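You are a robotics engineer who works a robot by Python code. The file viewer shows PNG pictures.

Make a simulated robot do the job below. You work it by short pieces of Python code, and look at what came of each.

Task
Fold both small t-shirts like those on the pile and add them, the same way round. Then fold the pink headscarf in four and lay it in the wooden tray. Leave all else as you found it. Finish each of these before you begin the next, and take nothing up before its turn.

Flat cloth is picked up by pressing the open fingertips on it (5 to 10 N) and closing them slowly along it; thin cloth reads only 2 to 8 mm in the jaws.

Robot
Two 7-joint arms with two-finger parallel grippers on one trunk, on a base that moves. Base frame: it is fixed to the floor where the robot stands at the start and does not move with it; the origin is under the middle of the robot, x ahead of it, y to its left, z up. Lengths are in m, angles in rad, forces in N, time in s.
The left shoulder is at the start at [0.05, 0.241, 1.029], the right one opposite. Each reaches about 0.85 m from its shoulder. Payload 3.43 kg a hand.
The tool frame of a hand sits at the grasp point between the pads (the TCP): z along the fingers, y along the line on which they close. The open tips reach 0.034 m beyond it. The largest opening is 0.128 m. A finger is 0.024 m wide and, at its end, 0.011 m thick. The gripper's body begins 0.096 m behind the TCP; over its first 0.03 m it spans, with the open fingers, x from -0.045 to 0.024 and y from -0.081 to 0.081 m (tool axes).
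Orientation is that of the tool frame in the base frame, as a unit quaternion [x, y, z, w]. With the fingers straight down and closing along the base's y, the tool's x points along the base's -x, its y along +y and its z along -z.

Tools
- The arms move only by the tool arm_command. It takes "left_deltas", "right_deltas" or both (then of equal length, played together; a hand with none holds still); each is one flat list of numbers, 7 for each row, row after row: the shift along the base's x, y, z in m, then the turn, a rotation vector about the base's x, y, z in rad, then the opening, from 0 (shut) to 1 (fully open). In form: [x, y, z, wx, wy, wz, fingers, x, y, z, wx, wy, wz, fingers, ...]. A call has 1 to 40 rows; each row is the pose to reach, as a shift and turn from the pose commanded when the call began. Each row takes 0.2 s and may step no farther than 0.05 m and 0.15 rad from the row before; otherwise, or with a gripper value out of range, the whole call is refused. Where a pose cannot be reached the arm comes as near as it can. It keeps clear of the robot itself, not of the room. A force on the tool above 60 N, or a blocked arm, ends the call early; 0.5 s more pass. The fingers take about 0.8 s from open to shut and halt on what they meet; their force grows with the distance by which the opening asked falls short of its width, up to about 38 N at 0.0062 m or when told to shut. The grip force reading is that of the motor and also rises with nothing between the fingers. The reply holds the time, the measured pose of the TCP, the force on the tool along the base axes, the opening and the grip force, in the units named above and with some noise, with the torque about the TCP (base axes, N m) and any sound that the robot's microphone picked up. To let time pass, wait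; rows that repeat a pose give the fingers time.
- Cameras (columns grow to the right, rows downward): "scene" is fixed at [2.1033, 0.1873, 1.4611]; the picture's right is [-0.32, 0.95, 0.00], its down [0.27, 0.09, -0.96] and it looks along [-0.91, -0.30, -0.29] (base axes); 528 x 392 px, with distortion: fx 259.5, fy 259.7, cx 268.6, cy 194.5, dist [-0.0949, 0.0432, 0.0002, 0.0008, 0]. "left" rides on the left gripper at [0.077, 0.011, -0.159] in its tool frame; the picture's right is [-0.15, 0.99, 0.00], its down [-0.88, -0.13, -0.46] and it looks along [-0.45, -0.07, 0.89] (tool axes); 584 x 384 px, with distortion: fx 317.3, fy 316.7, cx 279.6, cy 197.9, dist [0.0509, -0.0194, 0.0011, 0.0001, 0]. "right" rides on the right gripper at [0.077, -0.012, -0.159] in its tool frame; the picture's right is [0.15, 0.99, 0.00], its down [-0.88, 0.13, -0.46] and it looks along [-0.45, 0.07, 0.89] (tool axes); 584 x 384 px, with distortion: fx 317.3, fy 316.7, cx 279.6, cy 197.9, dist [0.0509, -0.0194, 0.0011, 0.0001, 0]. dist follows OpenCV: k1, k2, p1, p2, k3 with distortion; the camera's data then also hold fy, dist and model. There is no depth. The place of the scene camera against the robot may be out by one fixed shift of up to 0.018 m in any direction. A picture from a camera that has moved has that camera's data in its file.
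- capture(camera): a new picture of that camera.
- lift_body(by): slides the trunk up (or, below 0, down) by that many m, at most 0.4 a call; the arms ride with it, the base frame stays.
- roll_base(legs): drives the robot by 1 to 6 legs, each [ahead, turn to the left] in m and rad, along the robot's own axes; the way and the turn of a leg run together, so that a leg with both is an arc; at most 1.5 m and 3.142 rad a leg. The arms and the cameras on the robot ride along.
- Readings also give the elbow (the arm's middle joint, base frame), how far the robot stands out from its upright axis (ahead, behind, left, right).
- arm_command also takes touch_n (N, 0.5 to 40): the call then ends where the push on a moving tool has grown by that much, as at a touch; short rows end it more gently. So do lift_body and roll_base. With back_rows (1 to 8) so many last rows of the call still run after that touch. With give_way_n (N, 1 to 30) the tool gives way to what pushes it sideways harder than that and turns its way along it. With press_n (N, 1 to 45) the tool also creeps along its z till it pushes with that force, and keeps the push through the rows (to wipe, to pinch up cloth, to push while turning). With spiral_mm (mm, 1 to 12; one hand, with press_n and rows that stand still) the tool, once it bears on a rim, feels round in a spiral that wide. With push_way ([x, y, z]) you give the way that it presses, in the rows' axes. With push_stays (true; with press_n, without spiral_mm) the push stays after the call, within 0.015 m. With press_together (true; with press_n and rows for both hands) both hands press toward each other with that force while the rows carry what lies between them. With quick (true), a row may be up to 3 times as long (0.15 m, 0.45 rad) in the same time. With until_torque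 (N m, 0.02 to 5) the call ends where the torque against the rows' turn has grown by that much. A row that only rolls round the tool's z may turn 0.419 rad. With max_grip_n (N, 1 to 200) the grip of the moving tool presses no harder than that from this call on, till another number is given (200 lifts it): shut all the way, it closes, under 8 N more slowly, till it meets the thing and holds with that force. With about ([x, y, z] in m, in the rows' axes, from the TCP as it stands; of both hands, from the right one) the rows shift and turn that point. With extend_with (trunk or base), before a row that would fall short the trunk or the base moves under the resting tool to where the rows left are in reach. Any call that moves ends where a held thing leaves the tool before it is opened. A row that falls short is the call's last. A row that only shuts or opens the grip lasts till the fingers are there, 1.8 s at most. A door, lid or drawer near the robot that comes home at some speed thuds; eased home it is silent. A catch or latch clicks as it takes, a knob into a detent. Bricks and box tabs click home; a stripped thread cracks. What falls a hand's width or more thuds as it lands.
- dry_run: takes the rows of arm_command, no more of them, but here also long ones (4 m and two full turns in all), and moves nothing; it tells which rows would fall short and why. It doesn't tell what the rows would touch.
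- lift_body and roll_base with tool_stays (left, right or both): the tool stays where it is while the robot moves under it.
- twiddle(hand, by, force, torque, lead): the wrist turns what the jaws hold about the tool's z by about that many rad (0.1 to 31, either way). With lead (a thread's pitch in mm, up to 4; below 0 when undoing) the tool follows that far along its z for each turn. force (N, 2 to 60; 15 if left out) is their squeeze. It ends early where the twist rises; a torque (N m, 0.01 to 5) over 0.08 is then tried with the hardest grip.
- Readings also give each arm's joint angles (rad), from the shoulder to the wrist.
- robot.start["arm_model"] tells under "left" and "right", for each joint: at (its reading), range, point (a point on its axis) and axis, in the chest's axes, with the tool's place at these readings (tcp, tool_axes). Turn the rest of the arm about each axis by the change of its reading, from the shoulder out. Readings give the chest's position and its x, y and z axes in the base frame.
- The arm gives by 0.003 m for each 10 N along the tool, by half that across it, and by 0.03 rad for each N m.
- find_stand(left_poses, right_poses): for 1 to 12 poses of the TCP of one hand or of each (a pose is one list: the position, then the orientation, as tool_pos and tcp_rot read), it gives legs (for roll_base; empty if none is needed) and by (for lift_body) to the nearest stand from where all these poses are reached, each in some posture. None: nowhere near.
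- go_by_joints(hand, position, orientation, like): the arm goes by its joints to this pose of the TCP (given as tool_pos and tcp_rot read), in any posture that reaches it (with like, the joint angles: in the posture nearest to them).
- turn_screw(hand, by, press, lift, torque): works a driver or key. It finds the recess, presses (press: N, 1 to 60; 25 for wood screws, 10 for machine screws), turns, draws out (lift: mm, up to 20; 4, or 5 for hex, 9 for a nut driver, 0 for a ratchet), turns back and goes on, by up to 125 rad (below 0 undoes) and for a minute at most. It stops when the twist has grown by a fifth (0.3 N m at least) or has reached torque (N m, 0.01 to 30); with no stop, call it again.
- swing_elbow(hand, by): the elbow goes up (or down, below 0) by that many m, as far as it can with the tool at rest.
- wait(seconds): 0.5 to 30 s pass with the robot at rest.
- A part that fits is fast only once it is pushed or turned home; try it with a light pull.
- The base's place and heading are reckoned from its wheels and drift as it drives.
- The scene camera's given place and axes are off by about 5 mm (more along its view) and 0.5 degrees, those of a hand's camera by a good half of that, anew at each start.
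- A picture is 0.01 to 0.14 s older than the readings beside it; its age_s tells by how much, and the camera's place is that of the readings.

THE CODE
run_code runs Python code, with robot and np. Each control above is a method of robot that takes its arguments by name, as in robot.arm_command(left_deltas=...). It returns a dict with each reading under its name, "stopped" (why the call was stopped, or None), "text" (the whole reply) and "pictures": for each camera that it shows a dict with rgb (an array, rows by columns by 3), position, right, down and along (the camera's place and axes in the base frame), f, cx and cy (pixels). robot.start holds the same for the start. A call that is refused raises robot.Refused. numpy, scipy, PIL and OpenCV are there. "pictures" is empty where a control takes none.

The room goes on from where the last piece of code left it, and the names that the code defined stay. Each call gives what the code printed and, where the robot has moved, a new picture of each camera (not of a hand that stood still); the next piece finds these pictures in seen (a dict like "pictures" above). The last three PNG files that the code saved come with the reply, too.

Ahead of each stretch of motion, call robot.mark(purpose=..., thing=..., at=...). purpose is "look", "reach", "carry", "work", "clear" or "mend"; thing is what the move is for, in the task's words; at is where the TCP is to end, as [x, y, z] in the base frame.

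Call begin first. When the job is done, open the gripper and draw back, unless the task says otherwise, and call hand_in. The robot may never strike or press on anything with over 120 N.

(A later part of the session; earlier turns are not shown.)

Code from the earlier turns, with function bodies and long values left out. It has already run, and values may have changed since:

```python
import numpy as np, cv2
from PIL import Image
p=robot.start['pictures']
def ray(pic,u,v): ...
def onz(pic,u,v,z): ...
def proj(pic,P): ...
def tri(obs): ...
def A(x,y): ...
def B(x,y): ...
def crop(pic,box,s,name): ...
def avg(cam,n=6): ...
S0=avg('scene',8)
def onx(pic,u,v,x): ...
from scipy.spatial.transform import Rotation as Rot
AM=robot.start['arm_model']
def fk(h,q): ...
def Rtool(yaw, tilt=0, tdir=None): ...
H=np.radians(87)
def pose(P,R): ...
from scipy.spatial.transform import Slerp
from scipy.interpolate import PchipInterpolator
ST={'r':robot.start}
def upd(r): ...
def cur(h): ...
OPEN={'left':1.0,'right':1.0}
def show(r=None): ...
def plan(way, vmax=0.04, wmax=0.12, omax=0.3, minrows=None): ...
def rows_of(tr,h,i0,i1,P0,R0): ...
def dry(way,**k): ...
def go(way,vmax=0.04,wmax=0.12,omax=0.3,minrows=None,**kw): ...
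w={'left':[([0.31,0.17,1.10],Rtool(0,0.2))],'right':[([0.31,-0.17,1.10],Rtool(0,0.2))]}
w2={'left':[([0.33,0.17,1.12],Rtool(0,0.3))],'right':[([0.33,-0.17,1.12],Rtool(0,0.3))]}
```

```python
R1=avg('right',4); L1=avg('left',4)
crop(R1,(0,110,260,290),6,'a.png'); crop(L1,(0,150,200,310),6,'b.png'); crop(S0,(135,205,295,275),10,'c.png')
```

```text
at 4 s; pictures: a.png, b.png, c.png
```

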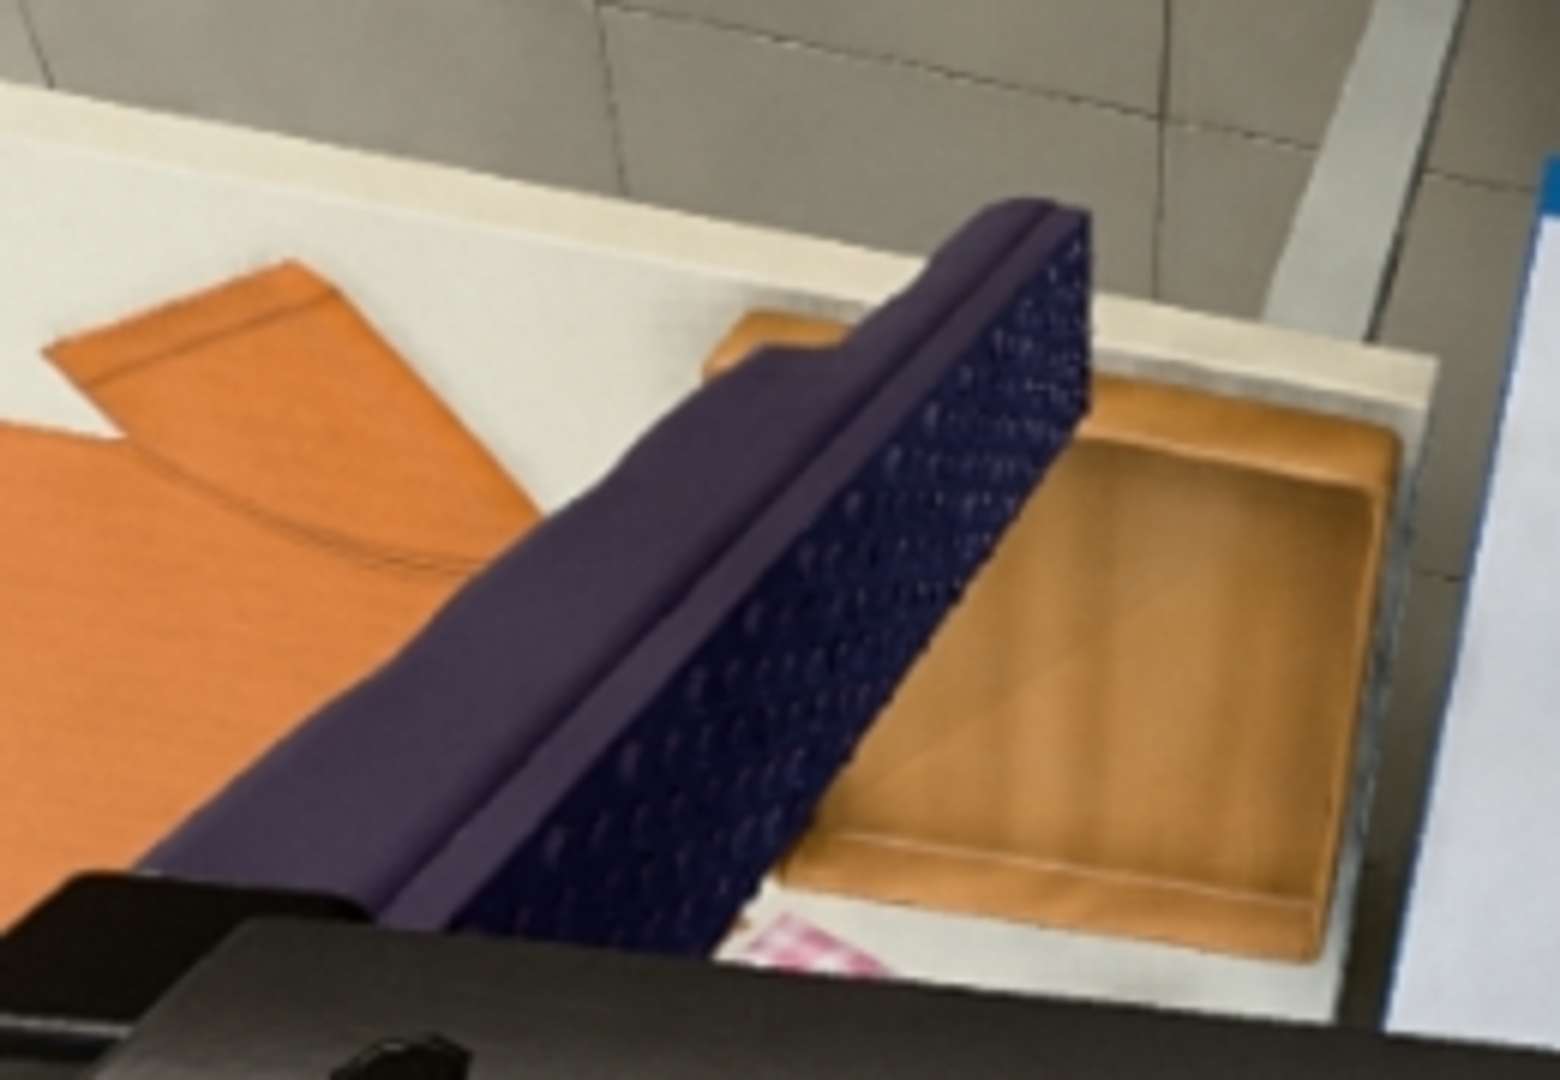

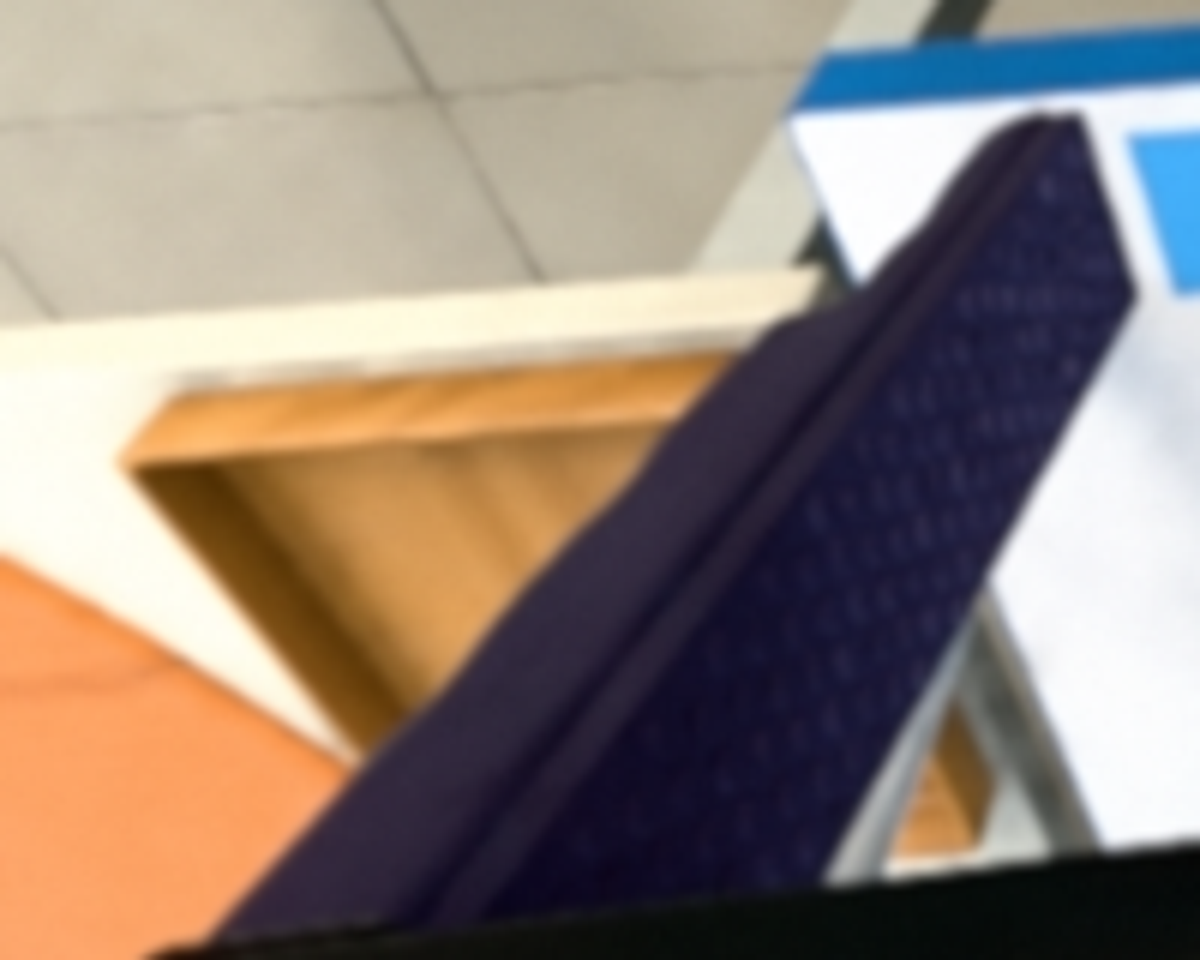

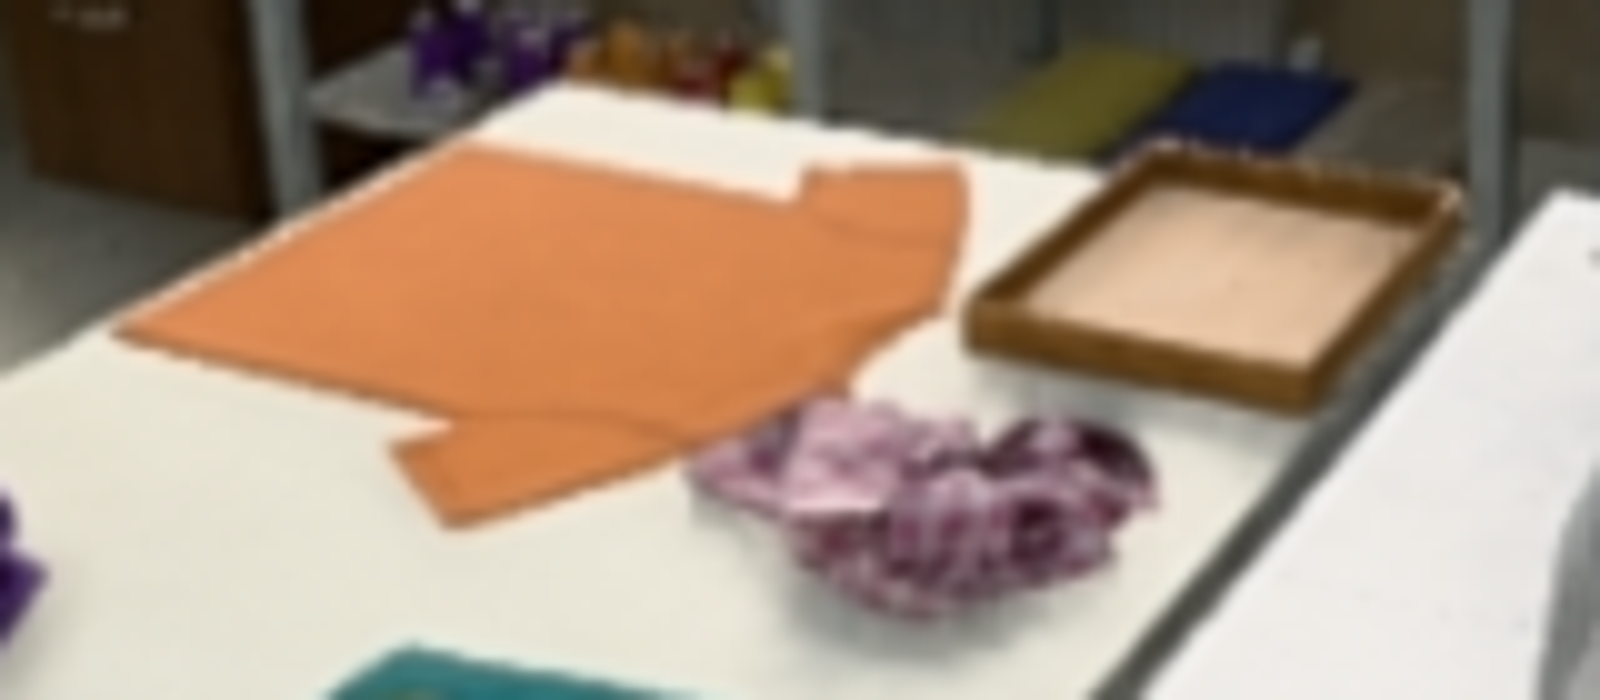

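```python
def cp(box,s,x,y): return (box[0]+(x+.5)/s-.5,box[1]+(y+.5)/s-.5)
a=lambda x,y:cp((0,110),6,x,y); b=lambda x,y:cp((0,150),6,x,y); c=lambda x,y:cp((135,205),10,x,y)
print(tri([(R1,*a(295,258)),(S0,*c(965,165))]))
print(tri([(R1,*a(40,352)),(S0,*c(805,168))]))
print(tri([(R1,*a(125,438)),(S0,*c(800,203))]))
print(tri([(R1,*a(1438,358)),(L1,*b(822,266))]))
print(tri([(R1,*a(700,372)),(L1,*b(118,465))]))
print(tri([(R1,*a(1315,960)),(L1,*b(978,848)),(S0,*c(1305,412))]))
robot.mark(purpose='reach',thing='orange t-shirt',at=[0.72,-0.85,1.16])
r=upd(robot.roll_base(legs=[[0,-1.25],[0.25,-0.30],[0.95,0]]))
show()
```

```text
(array([ 0.6414, -0.5633,  0.7812]), [array([-4.2,  1.1]), array([0.7, 0.7])])
(array([ 0.6918, -0.6567,  0.7844]), [array([-5.3,  1.6]), array([0.9, 0.9])])
(array([ 0.7277, -0.643 ,  0.7782]), [array([-3.,  1.]), array([0.5, 0.6])])
(array([ 0.6403, -0.1997,  0.7453]), [array([ 0. , -0.3]), array([0.1, 0.2])])
(array([ 0.6408, -0.4221,  0.8074]), [array([ 0. , -0.4]), array([0.1, 0.3])])
(array([ 0.9148, -0.2296,  0.7951]), [array([-1. , -0.1]), array([ 1.3, -0.3]), array([ 0. , -0.2])])
t 13.3 stopped None base [0.0416, -1.2003, -1.559] chest z 1.1789
  left [0.1885, -1.571, 1.1597] F [-1.1, -0.9, 0.4] open 0.1281 grip 0.0 elb [0.471, -1.459, 1.313] q [2.122, 0.693, -1.445, 2.011, -1.169, 1.763, -1.766]
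  right [-0.0916, -1.5753, 1.1598] F [2.0, -0.9, -0.6] open 0.1281 grip 0.2 elb [-0.358, -1.389, 1.41] q [-0.476, 2.536, 1.065, 2.011, -0.892, 1.375, -1.995]
at 13 s; pictures: scene, right, left
```

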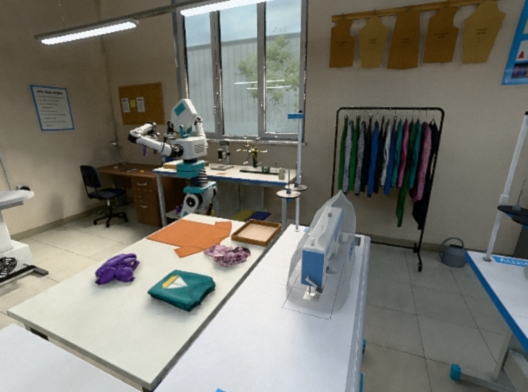

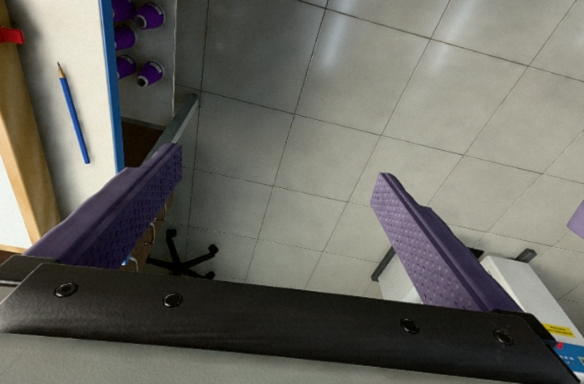

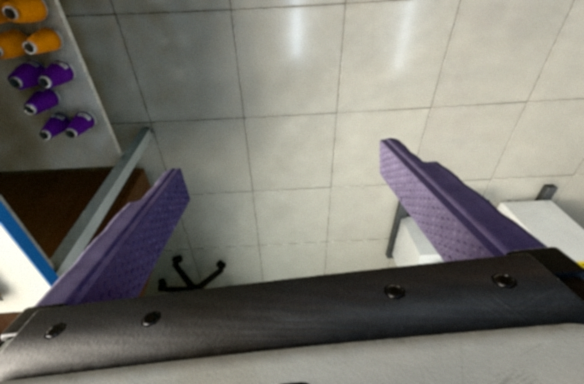

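```python
print(onz(seen['left'],400,203,0.03),onz(seen['left'],548,186,0.03),onz(seen['right'],530,250,0.03),onz(seen['left'],150,128,0))
crop(seen['scene'],(110,90,250,240),7,'a.png')
```

```text
[ 0.7239 -2.5967  0.03  ] [ 1.443 -2.595  0.03 ] [ 1.4409 -2.5872  0.03  ] [-0.4044 -2.0183  0.    ]
at 13 s; pictures: a.png
```

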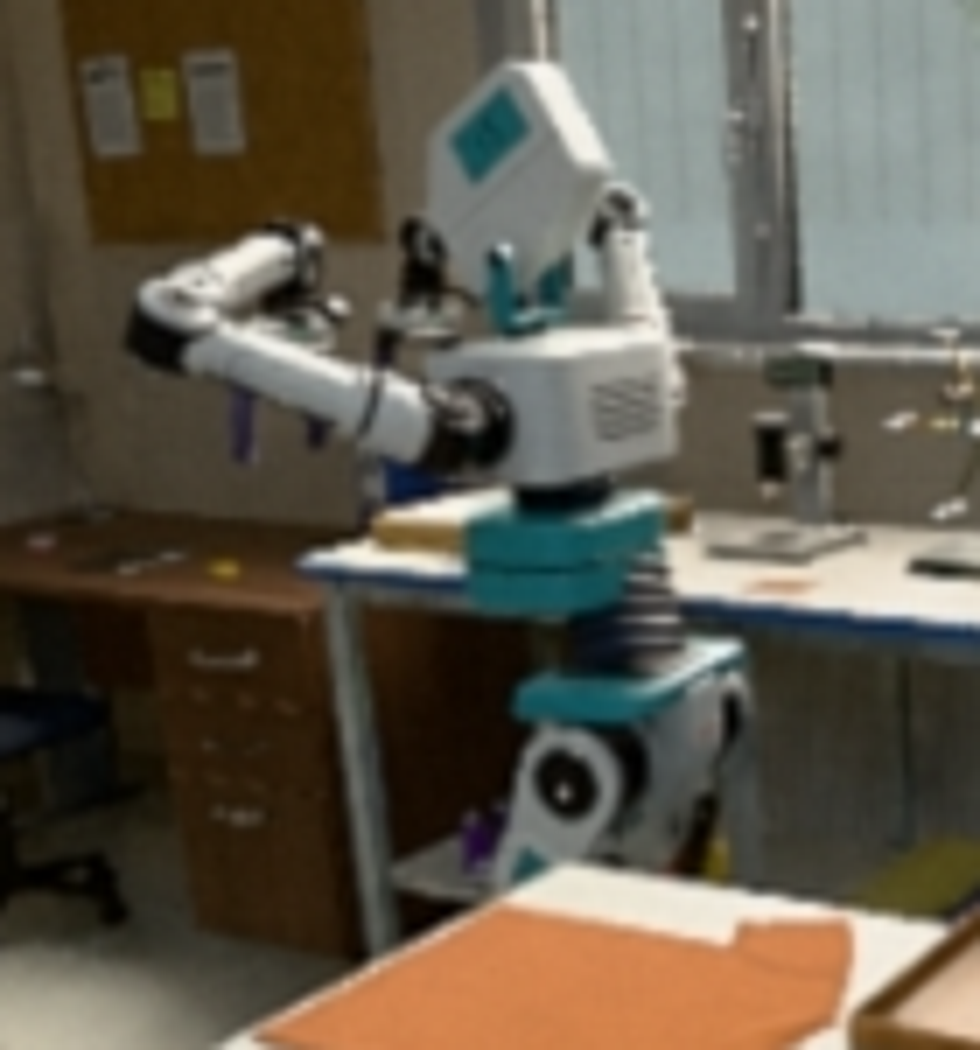

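```python
r=upd(robot.roll_base(legs=[[0.09,0],[0.41*3.083,3.083]]))
show()
```

```text
t 21.6 stopped None base [0.8551, -1.3068, 1.561] chest z 1.1789
  left [0.7177, -0.9364, 1.1601] F [-0.2, 1.3, -0.2] open 0.1281 grip 0.1 elb [0.433, -1.04, 1.313] q [2.122, 0.693, -1.445, 2.012, -1.169, 1.763, -1.765]
  right [0.9978, -0.9388, 1.1598] F [-3.0, 0.6, -1.5] open 0.1281 grip 0.0 elb [1.259, -1.131, 1.41] q [-0.478, 2.536, 1.063, 2.011, -0.892, 1.374, -1.997]
at 22 s; pictures: scene, right, left
```

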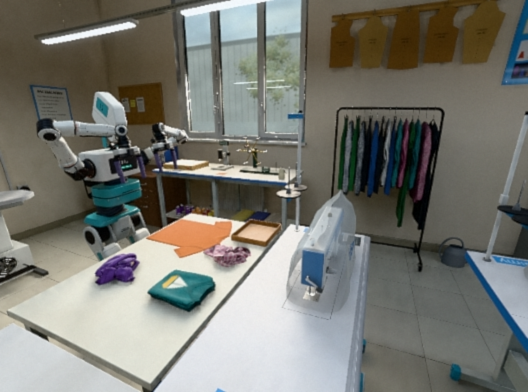

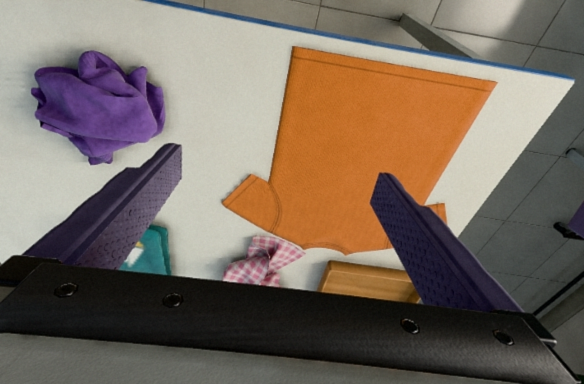

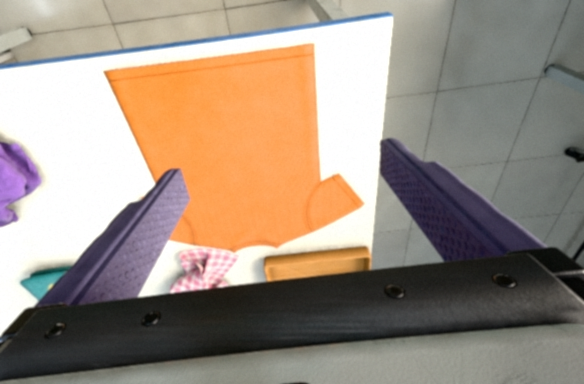

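```python
R2=avg('right',4); L2=avg('left',4); S2=avg('scene',4)
print(tri([(R2,293,46),(L2,105,71)]));print(tri([(R2,497,82),(L2,314,44)]));print(tri([(R2,573,81),(L2,393,16)]))
ZT=0.775
def ortho(pic,x0,x1,y0,y1,z=None,res=0.001,grid=0.05,name=None,marks=()):
    z=ZT if z is None else z
    xs=np.arange(x0,x1,res); ys=np.arange(y1,y0,-res)
    X,Y=np.meshgrid(xs,ys); P=np.stack([X,Y,np.full_like(X,z)],-1)-np.array(pic['position'])
    cz=P@np.array(pic['along']); xn=P@np.array(pic['right'])/cz; yn=P@np.array(pic['down'])/cz
    k1,k2,p1,p2,k3=pic['dist']; r2=xn**2+yn**2; f=1+k1*r2+k2*r2**2
    u=pic['f']*(xn*f+2*p1*xn*yn+p2*(r2+2*xn**2))+pic['cx']; v=pic['fy']*(yn*f+p1*(r2+2*yn**2)+2*p2*xn*yn)+pic['cy']
    u[(cz<0.01)|(r2>2.2)]=-10
    im=cv2.remap(pic['rgb'],u.astype(np.float32),v.astype(np.float32),cv2.INTER_CUBIC)
    if grid:
        ov=im.copy()
        for x in np.arange(np.ceil(x0/grid)*grid,x1,grid):
            c=int(round((x-x0)/res)); cv2.line(ov,(c,0),(c,im.shape[0]),(0,120,255),1)
        for y in np.arange(np.ceil(y0/grid)*grid,y1,grid):
            c=int(round((y1-y)/res)); cv2.line(ov,(0,c),(im.shape[1],c),(0,120,255),1)
        im=cv2.addWeighted(im,0.7,ov,0.3,0)
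        for x in np.arange(np.ceil(x0/grid)*grid,x1,grid): cv2.putText(im,'%.2f'%x,(int((x-x0)/res)-16,12),0,0.42,(255,0,0),1,cv2.LINE_AA)
        for y in np.arange(np.ceil(y0/grid)*grid,y1,grid): cv2.putText(im,'%.2f'%y,(0,int((y1-y)/res)+4),0,0.42,(255,0,0),1,cv2.LINE_AA)
    for m in marks: cv2.circle(im,(int((m[0]-x0)/res),int((y1-m[1])/res)),4,(0,255,0),-1)
    if name: Image.fromarray(im).save(name)
    return im
ortho(R2,0.55,1.75,-1.05,-0.15,name='a.png'); ortho(L2,0.55,1.75,-1.05,-0.15,name='b.png'); _=ortho(S2,0.55,1.75,-1.05,-0.15,name='c.png')
```

```text
(array([ 0.9883, -0.9259,  0.7683]), [array([ 0.1, -0.5]), array([0.1, 0.4])])
(array([ 0.6566, -0.9141,  0.7677]), [array([-0., -0.]), array([-0., -0.])])
(array([ 0.5362, -0.9296,  0.7598]), [array([ 0.2, -0.5]), array([-0. ,  0.5])])
at 22 s; pictures: a.png, b.png, c.png
```

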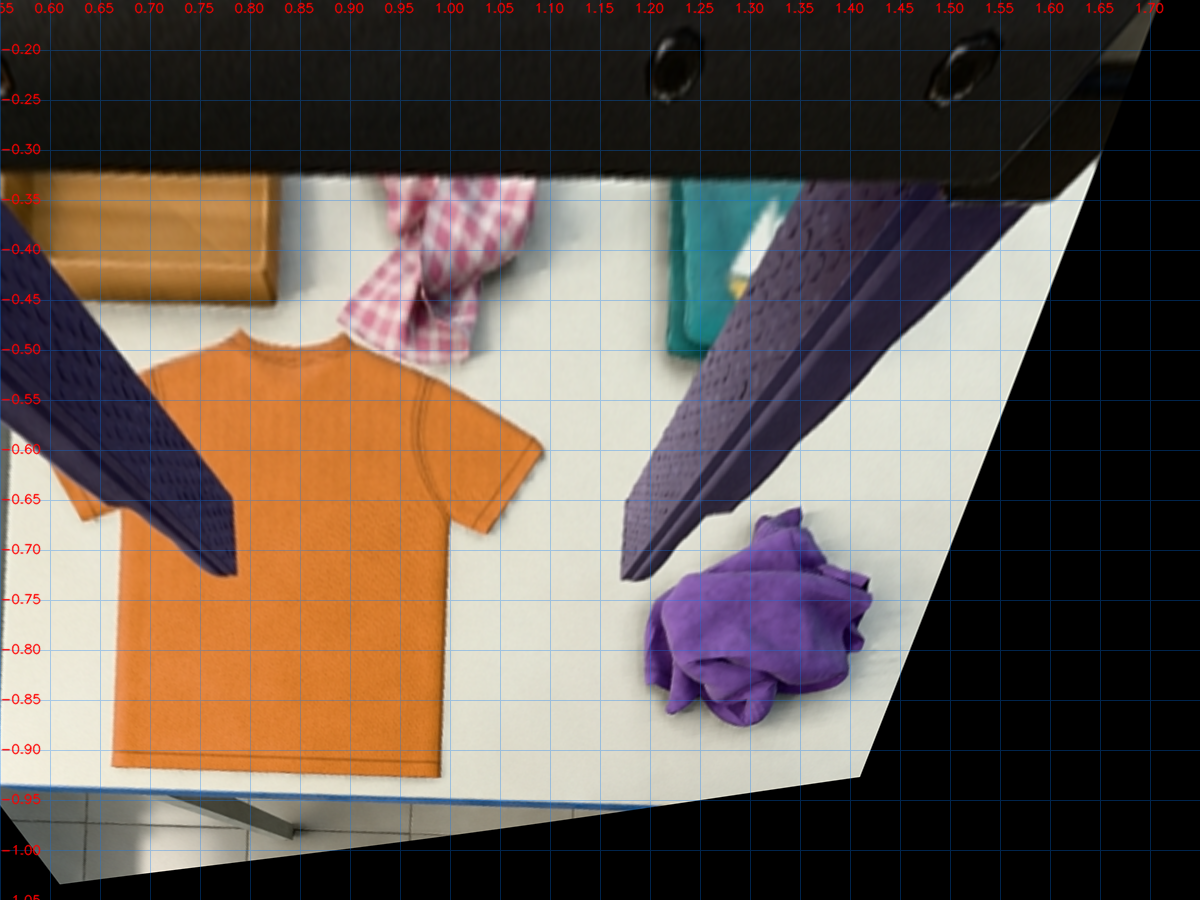

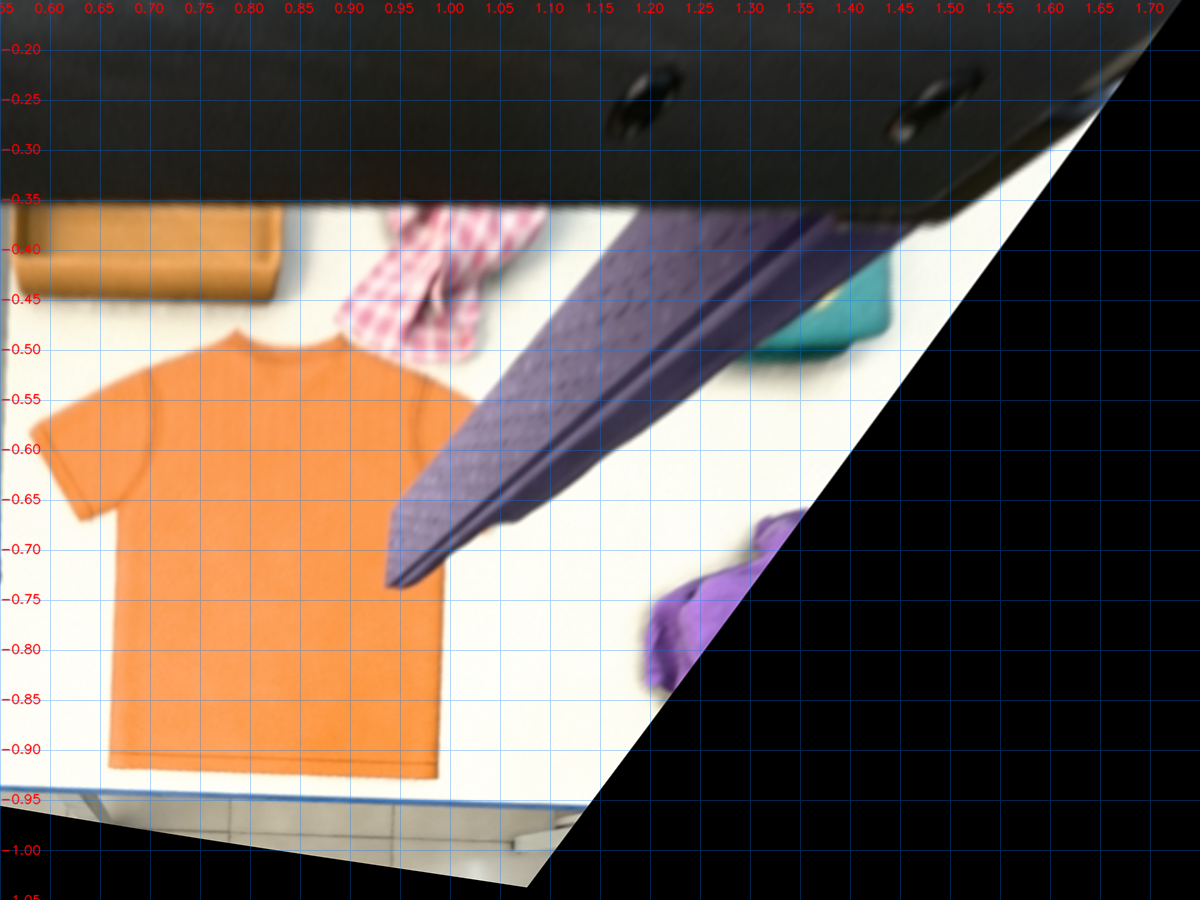

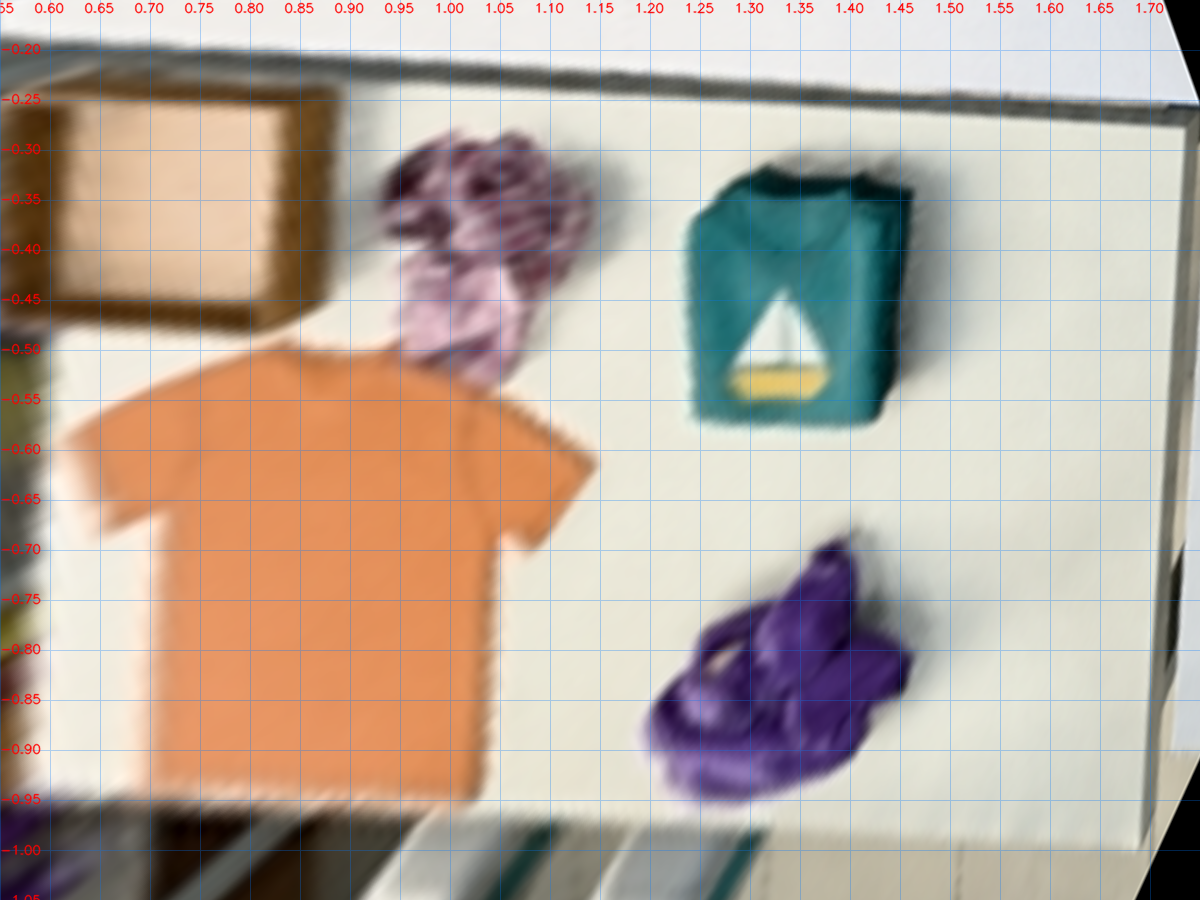

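```python
ZT=0.768
robot.mark(purpose='reach',thing='orange t-shirt',at=[1.05,-0.63,0.81])
r=upd(robot.roll_base(legs=[[0.16,-0.02]]))
show()
R3=avg('right',4); L3=avg('left',4)
ortho(R3,0.55,1.75,-1.05,-0.15,name='a.png'); _=ortho(L3,0.55,1.75,-1.05,-0.15,name='b.png')
```

```text
t 23.3 stopped None base [0.8585, -1.153, 1.541] chest z 1.1789
  left [0.7289, -0.7781, 1.1596] F [0.5, 0.6, -0.7] open 0.1281 grip 0.0 elb [0.442, -0.877, 1.313] q [2.122, 0.693, -1.445, 2.012, -1.169, 1.763, -1.765]
  right [1.0088, -0.7859, 1.1594] F [-1.7, -0.7, -1.9] open 0.1281 grip 0.2 elb [1.266, -0.985, 1.41] q [-0.476, 2.536, 1.063, 2.011, -0.892, 1.374, -1.995]
at 23 s; pictures: scene, right, left, a.png, b.png
```

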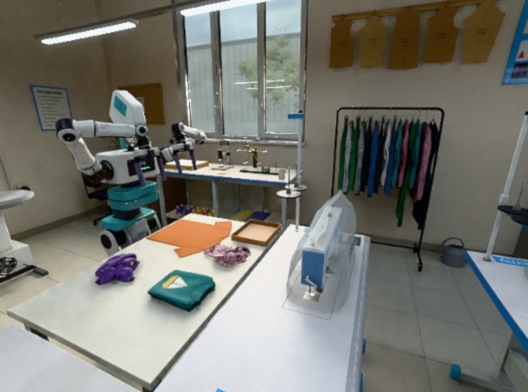

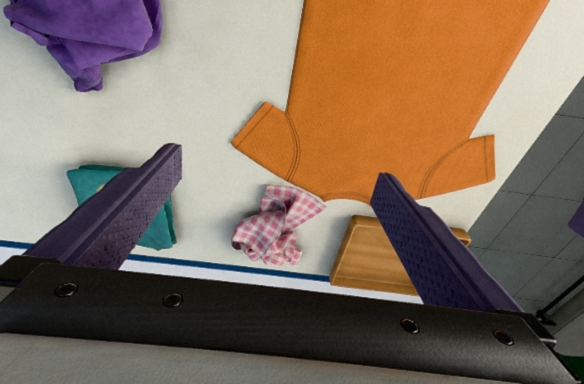

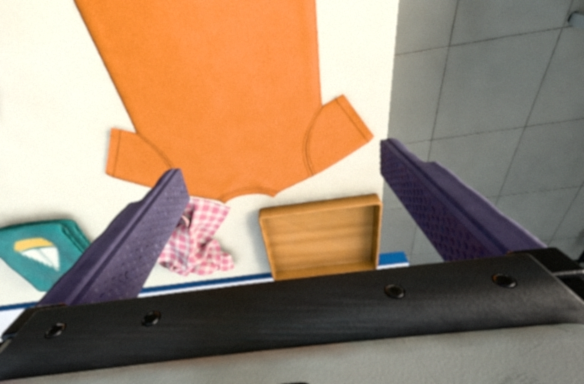

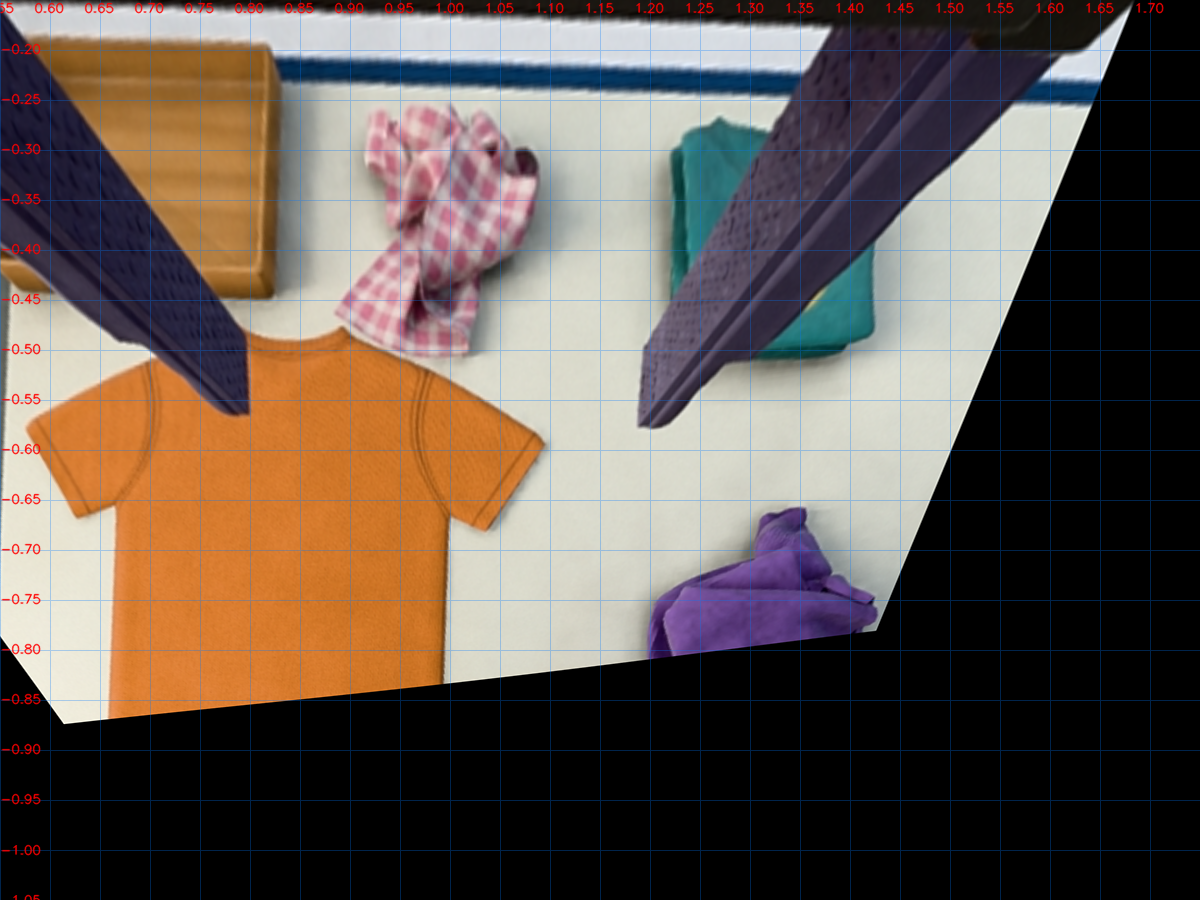

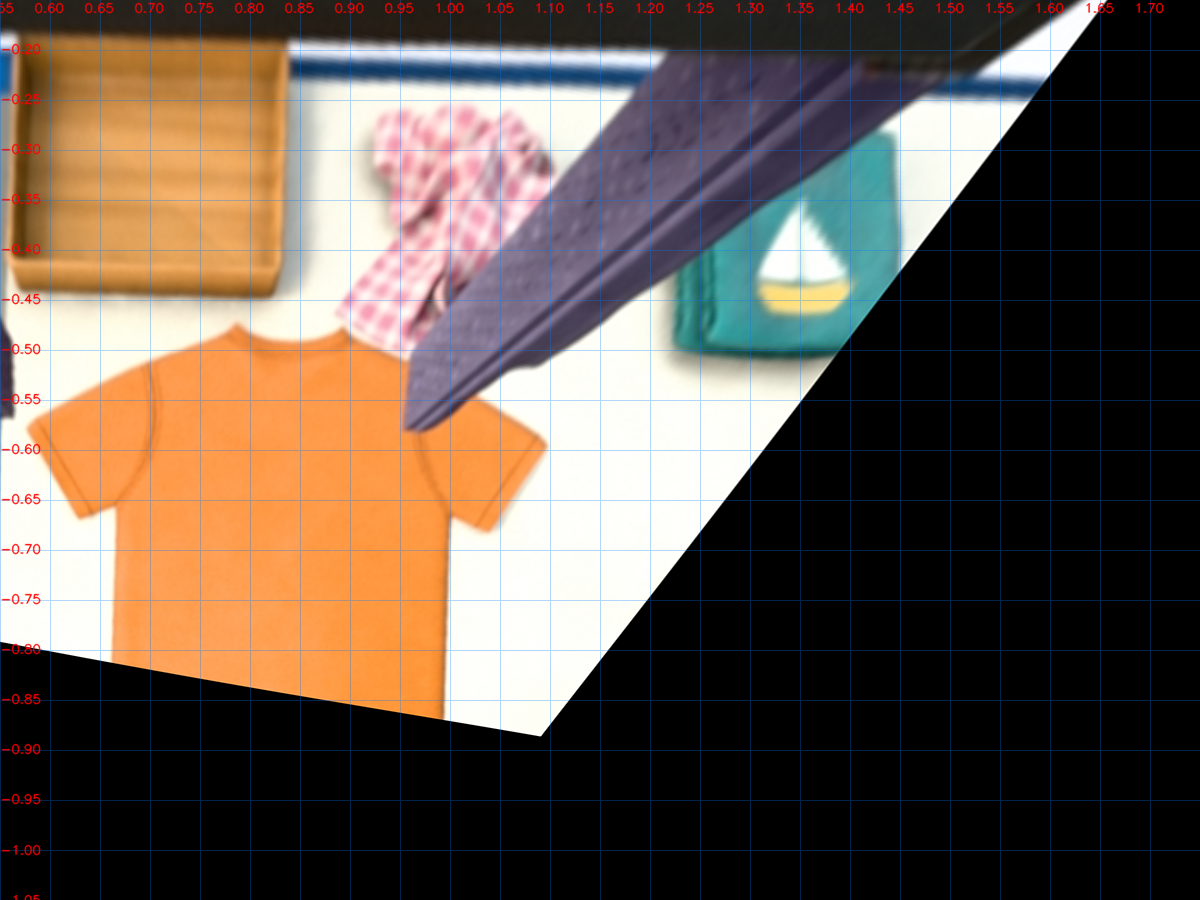

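```python
crop(L3,(0,205,110,305),10,'a.png'); crop(R3,(55,150,195,260),9,'b.png'); crop(R2,(15,35,185,180),7,'c.png')
```

```text
at 23 s; pictures: a.png, b.png, c.png
```

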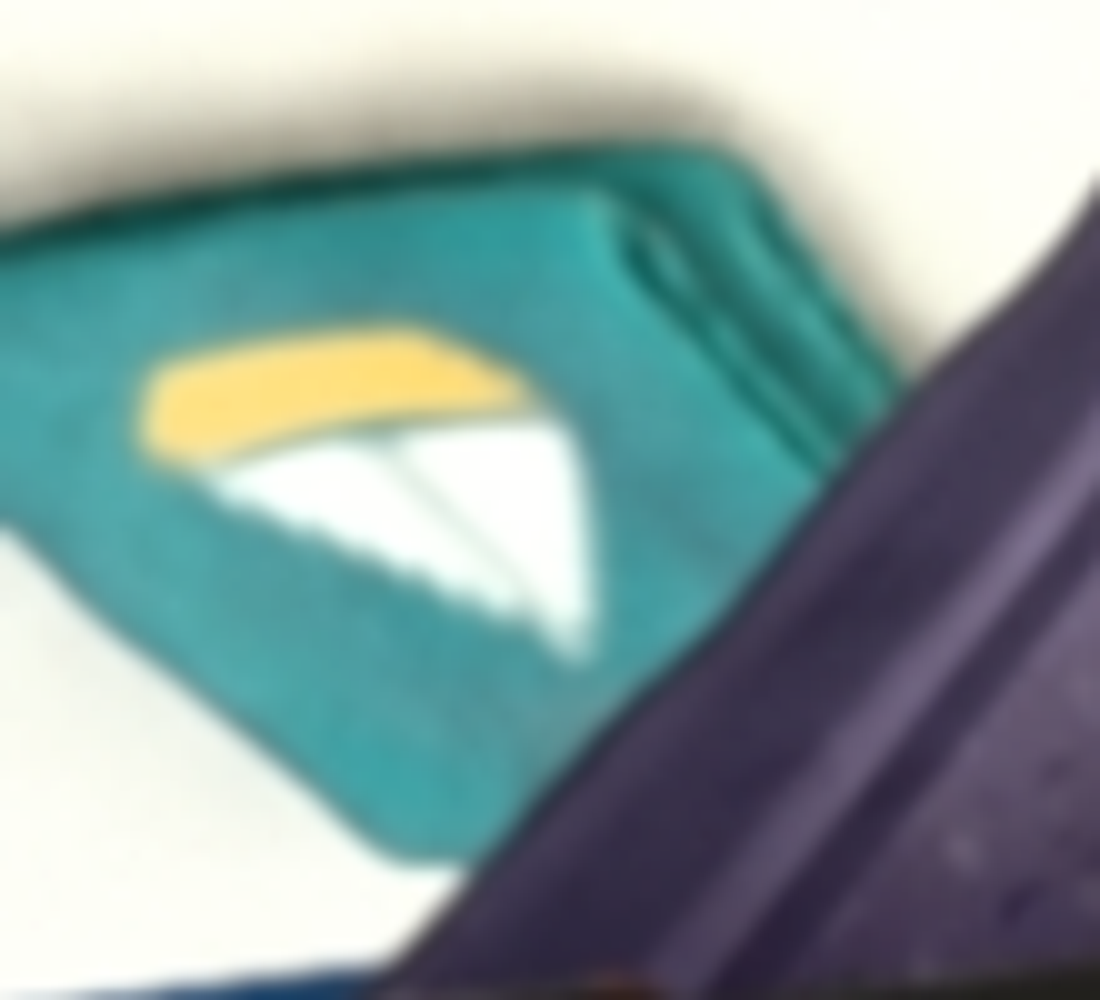

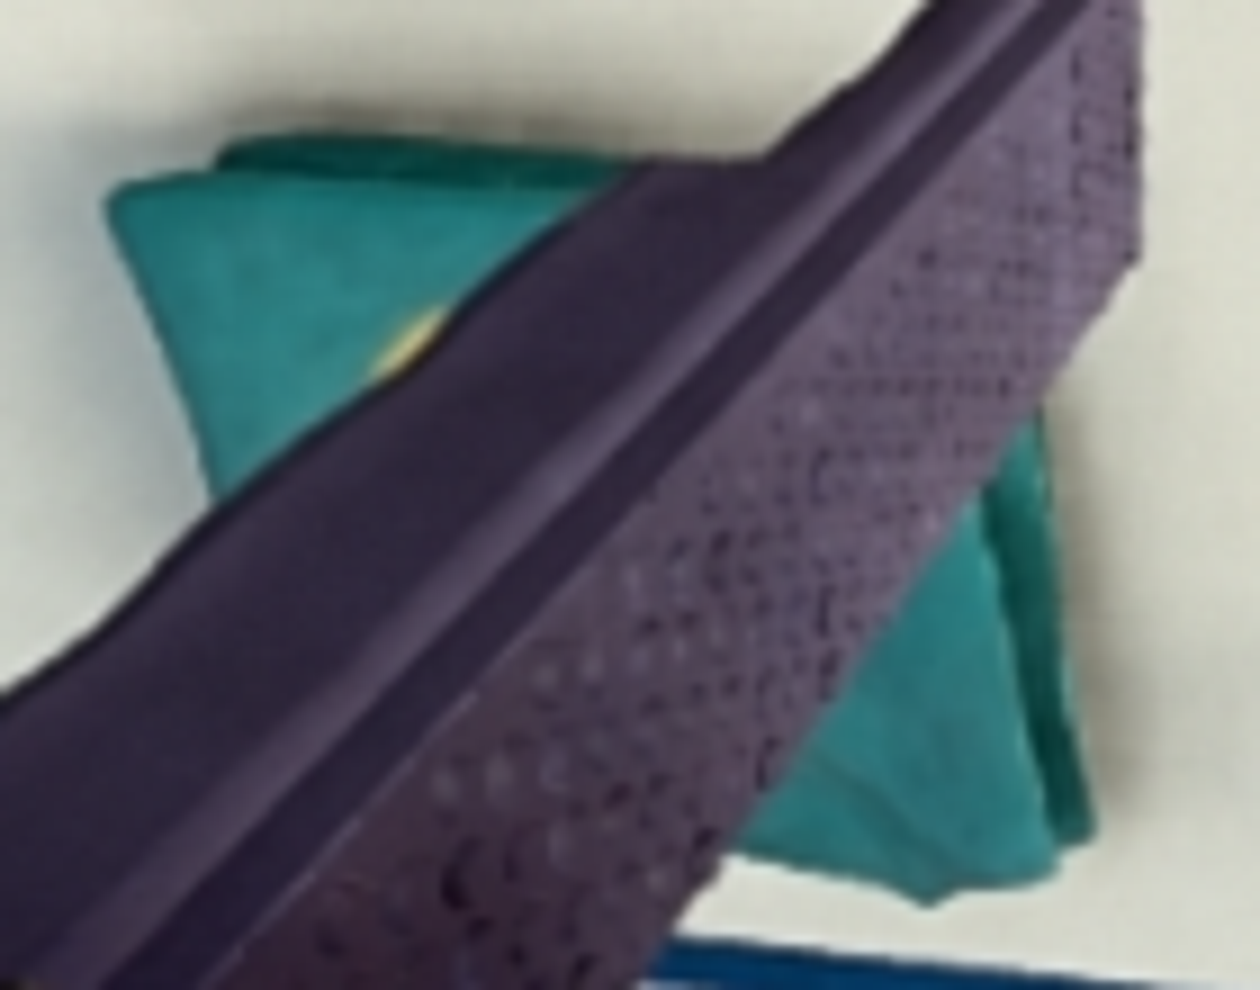

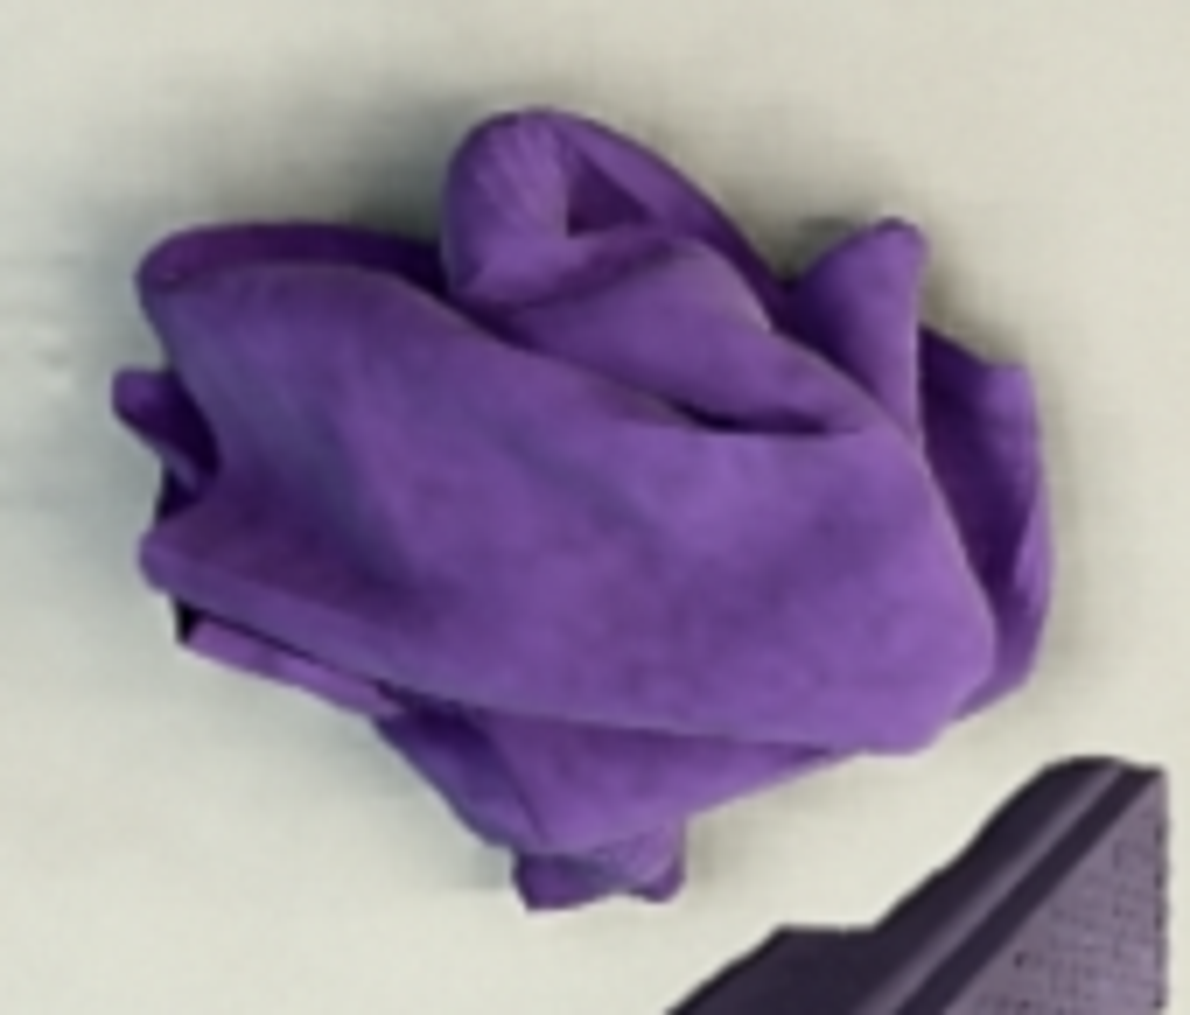

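```python
from scipy.optimize import least_squares
# shirt landmarks (present frame) vs scene pixels
W=np.array([[1.097,-0.595],[1.037,-0.681],[0.999,-0.663],[0.577,-0.572],[0.627,-0.667],[0.666,-0.654],[0.9885,-0.9215],[0.657,-0.910]])
W=np.c_[W,np.full(len(W),0.768)]
U=np.array([c(455,532),c(388,448),c(455,422),c(965,165),c(805,168),c(800,203),c(108,332),c(468,145)])
def movecam(pic,x):
    Rz=Rot.from_euler('z',x[3]).as_matrix(); q=dict(pic); ctr=np.array([1.0,-0.7,0])
    q['position']=Rz@(np.array(pic['position'])-ctr)+ctr+x[:3]
    for k in('right','down','along'): q[k]=Rz@np.array(pic[k])
    return q
s=least_squares(lambda x:np.r_[(proj(movecam(S0,x),W)-U).ravel(),x[2]*30],np.zeros(4)); SX=s.x; print(SX,s.fun.round(1))
def scene(n=4): return movecam(avg('scene',n),SX)
S3=movecam(S0,SX)
pc=lambda x,y:cp((135,255),14,x,y); la=lambda x,y:cp((0,205),10,x,y); rb=lambda x,y:cp((55,150),9,x,y)
print('sail top',tri([(S3,*pc(740,440)),(L3,*la(580,665))]))
print('near right',tri([(S3,*pc(178,522)),(R3,*rb(108,195))]))
print('near left',tri([(S3,*pc(578,203)),(L3,*la(590,195))]))
print('far left',tri([(S3,*pc(1080,320)),(R3,*rb(1055,875))]))
print('far right',tri([(S3,*pc(780,700)),(L3,*la(395,862))]))
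ortho(S3,1.15,1.55,-0.6,-0.2,z=0.81,res=0.0005,name='a.png');ortho(L3,1.15,1.55,-0.6,-0.2,z=0.81,res=0.0005,name='b.png');_=ortho(R3,1.15,1.55,-0.6,-0.2,z=0.81,res=0.0005,name='c.png')
```

```text
[-0.0736 -0.0049 -0.0238  0.0125] [-0.4  0.1  0.1  0.1  0.6  0.   0.  -0.2 -0.1  0.4 -0.9 -0.7  0.1  0.7  0.8 -0.4 -0.7]
sail top (array([ 1.3124, -0.3856,  0.8038]), [array([ 0.8, -0.2]), array([-1.4, -0.5])])
near right (array([ 1.3977, -0.5111,  0.8021]), [array([ 0.7, -0.2]), array([-1.2, -0.8])])
near left (array([ 1.227 , -0.5132,  0.7999]), [array([-0.1,  0. ]), array([0.3, 0.1])])
far left (array([ 1.2217, -0.3282,  0.8017]), [array([ 1. , -0.7]), array([-1.4, -1.6])])
far right (array([ 1.3986, -0.3191,  0.7994]), [array([-0.7,  0.1]), array([1.1, 0.3])])
at 23 s; pictures: a.png, b.png, c.png
```

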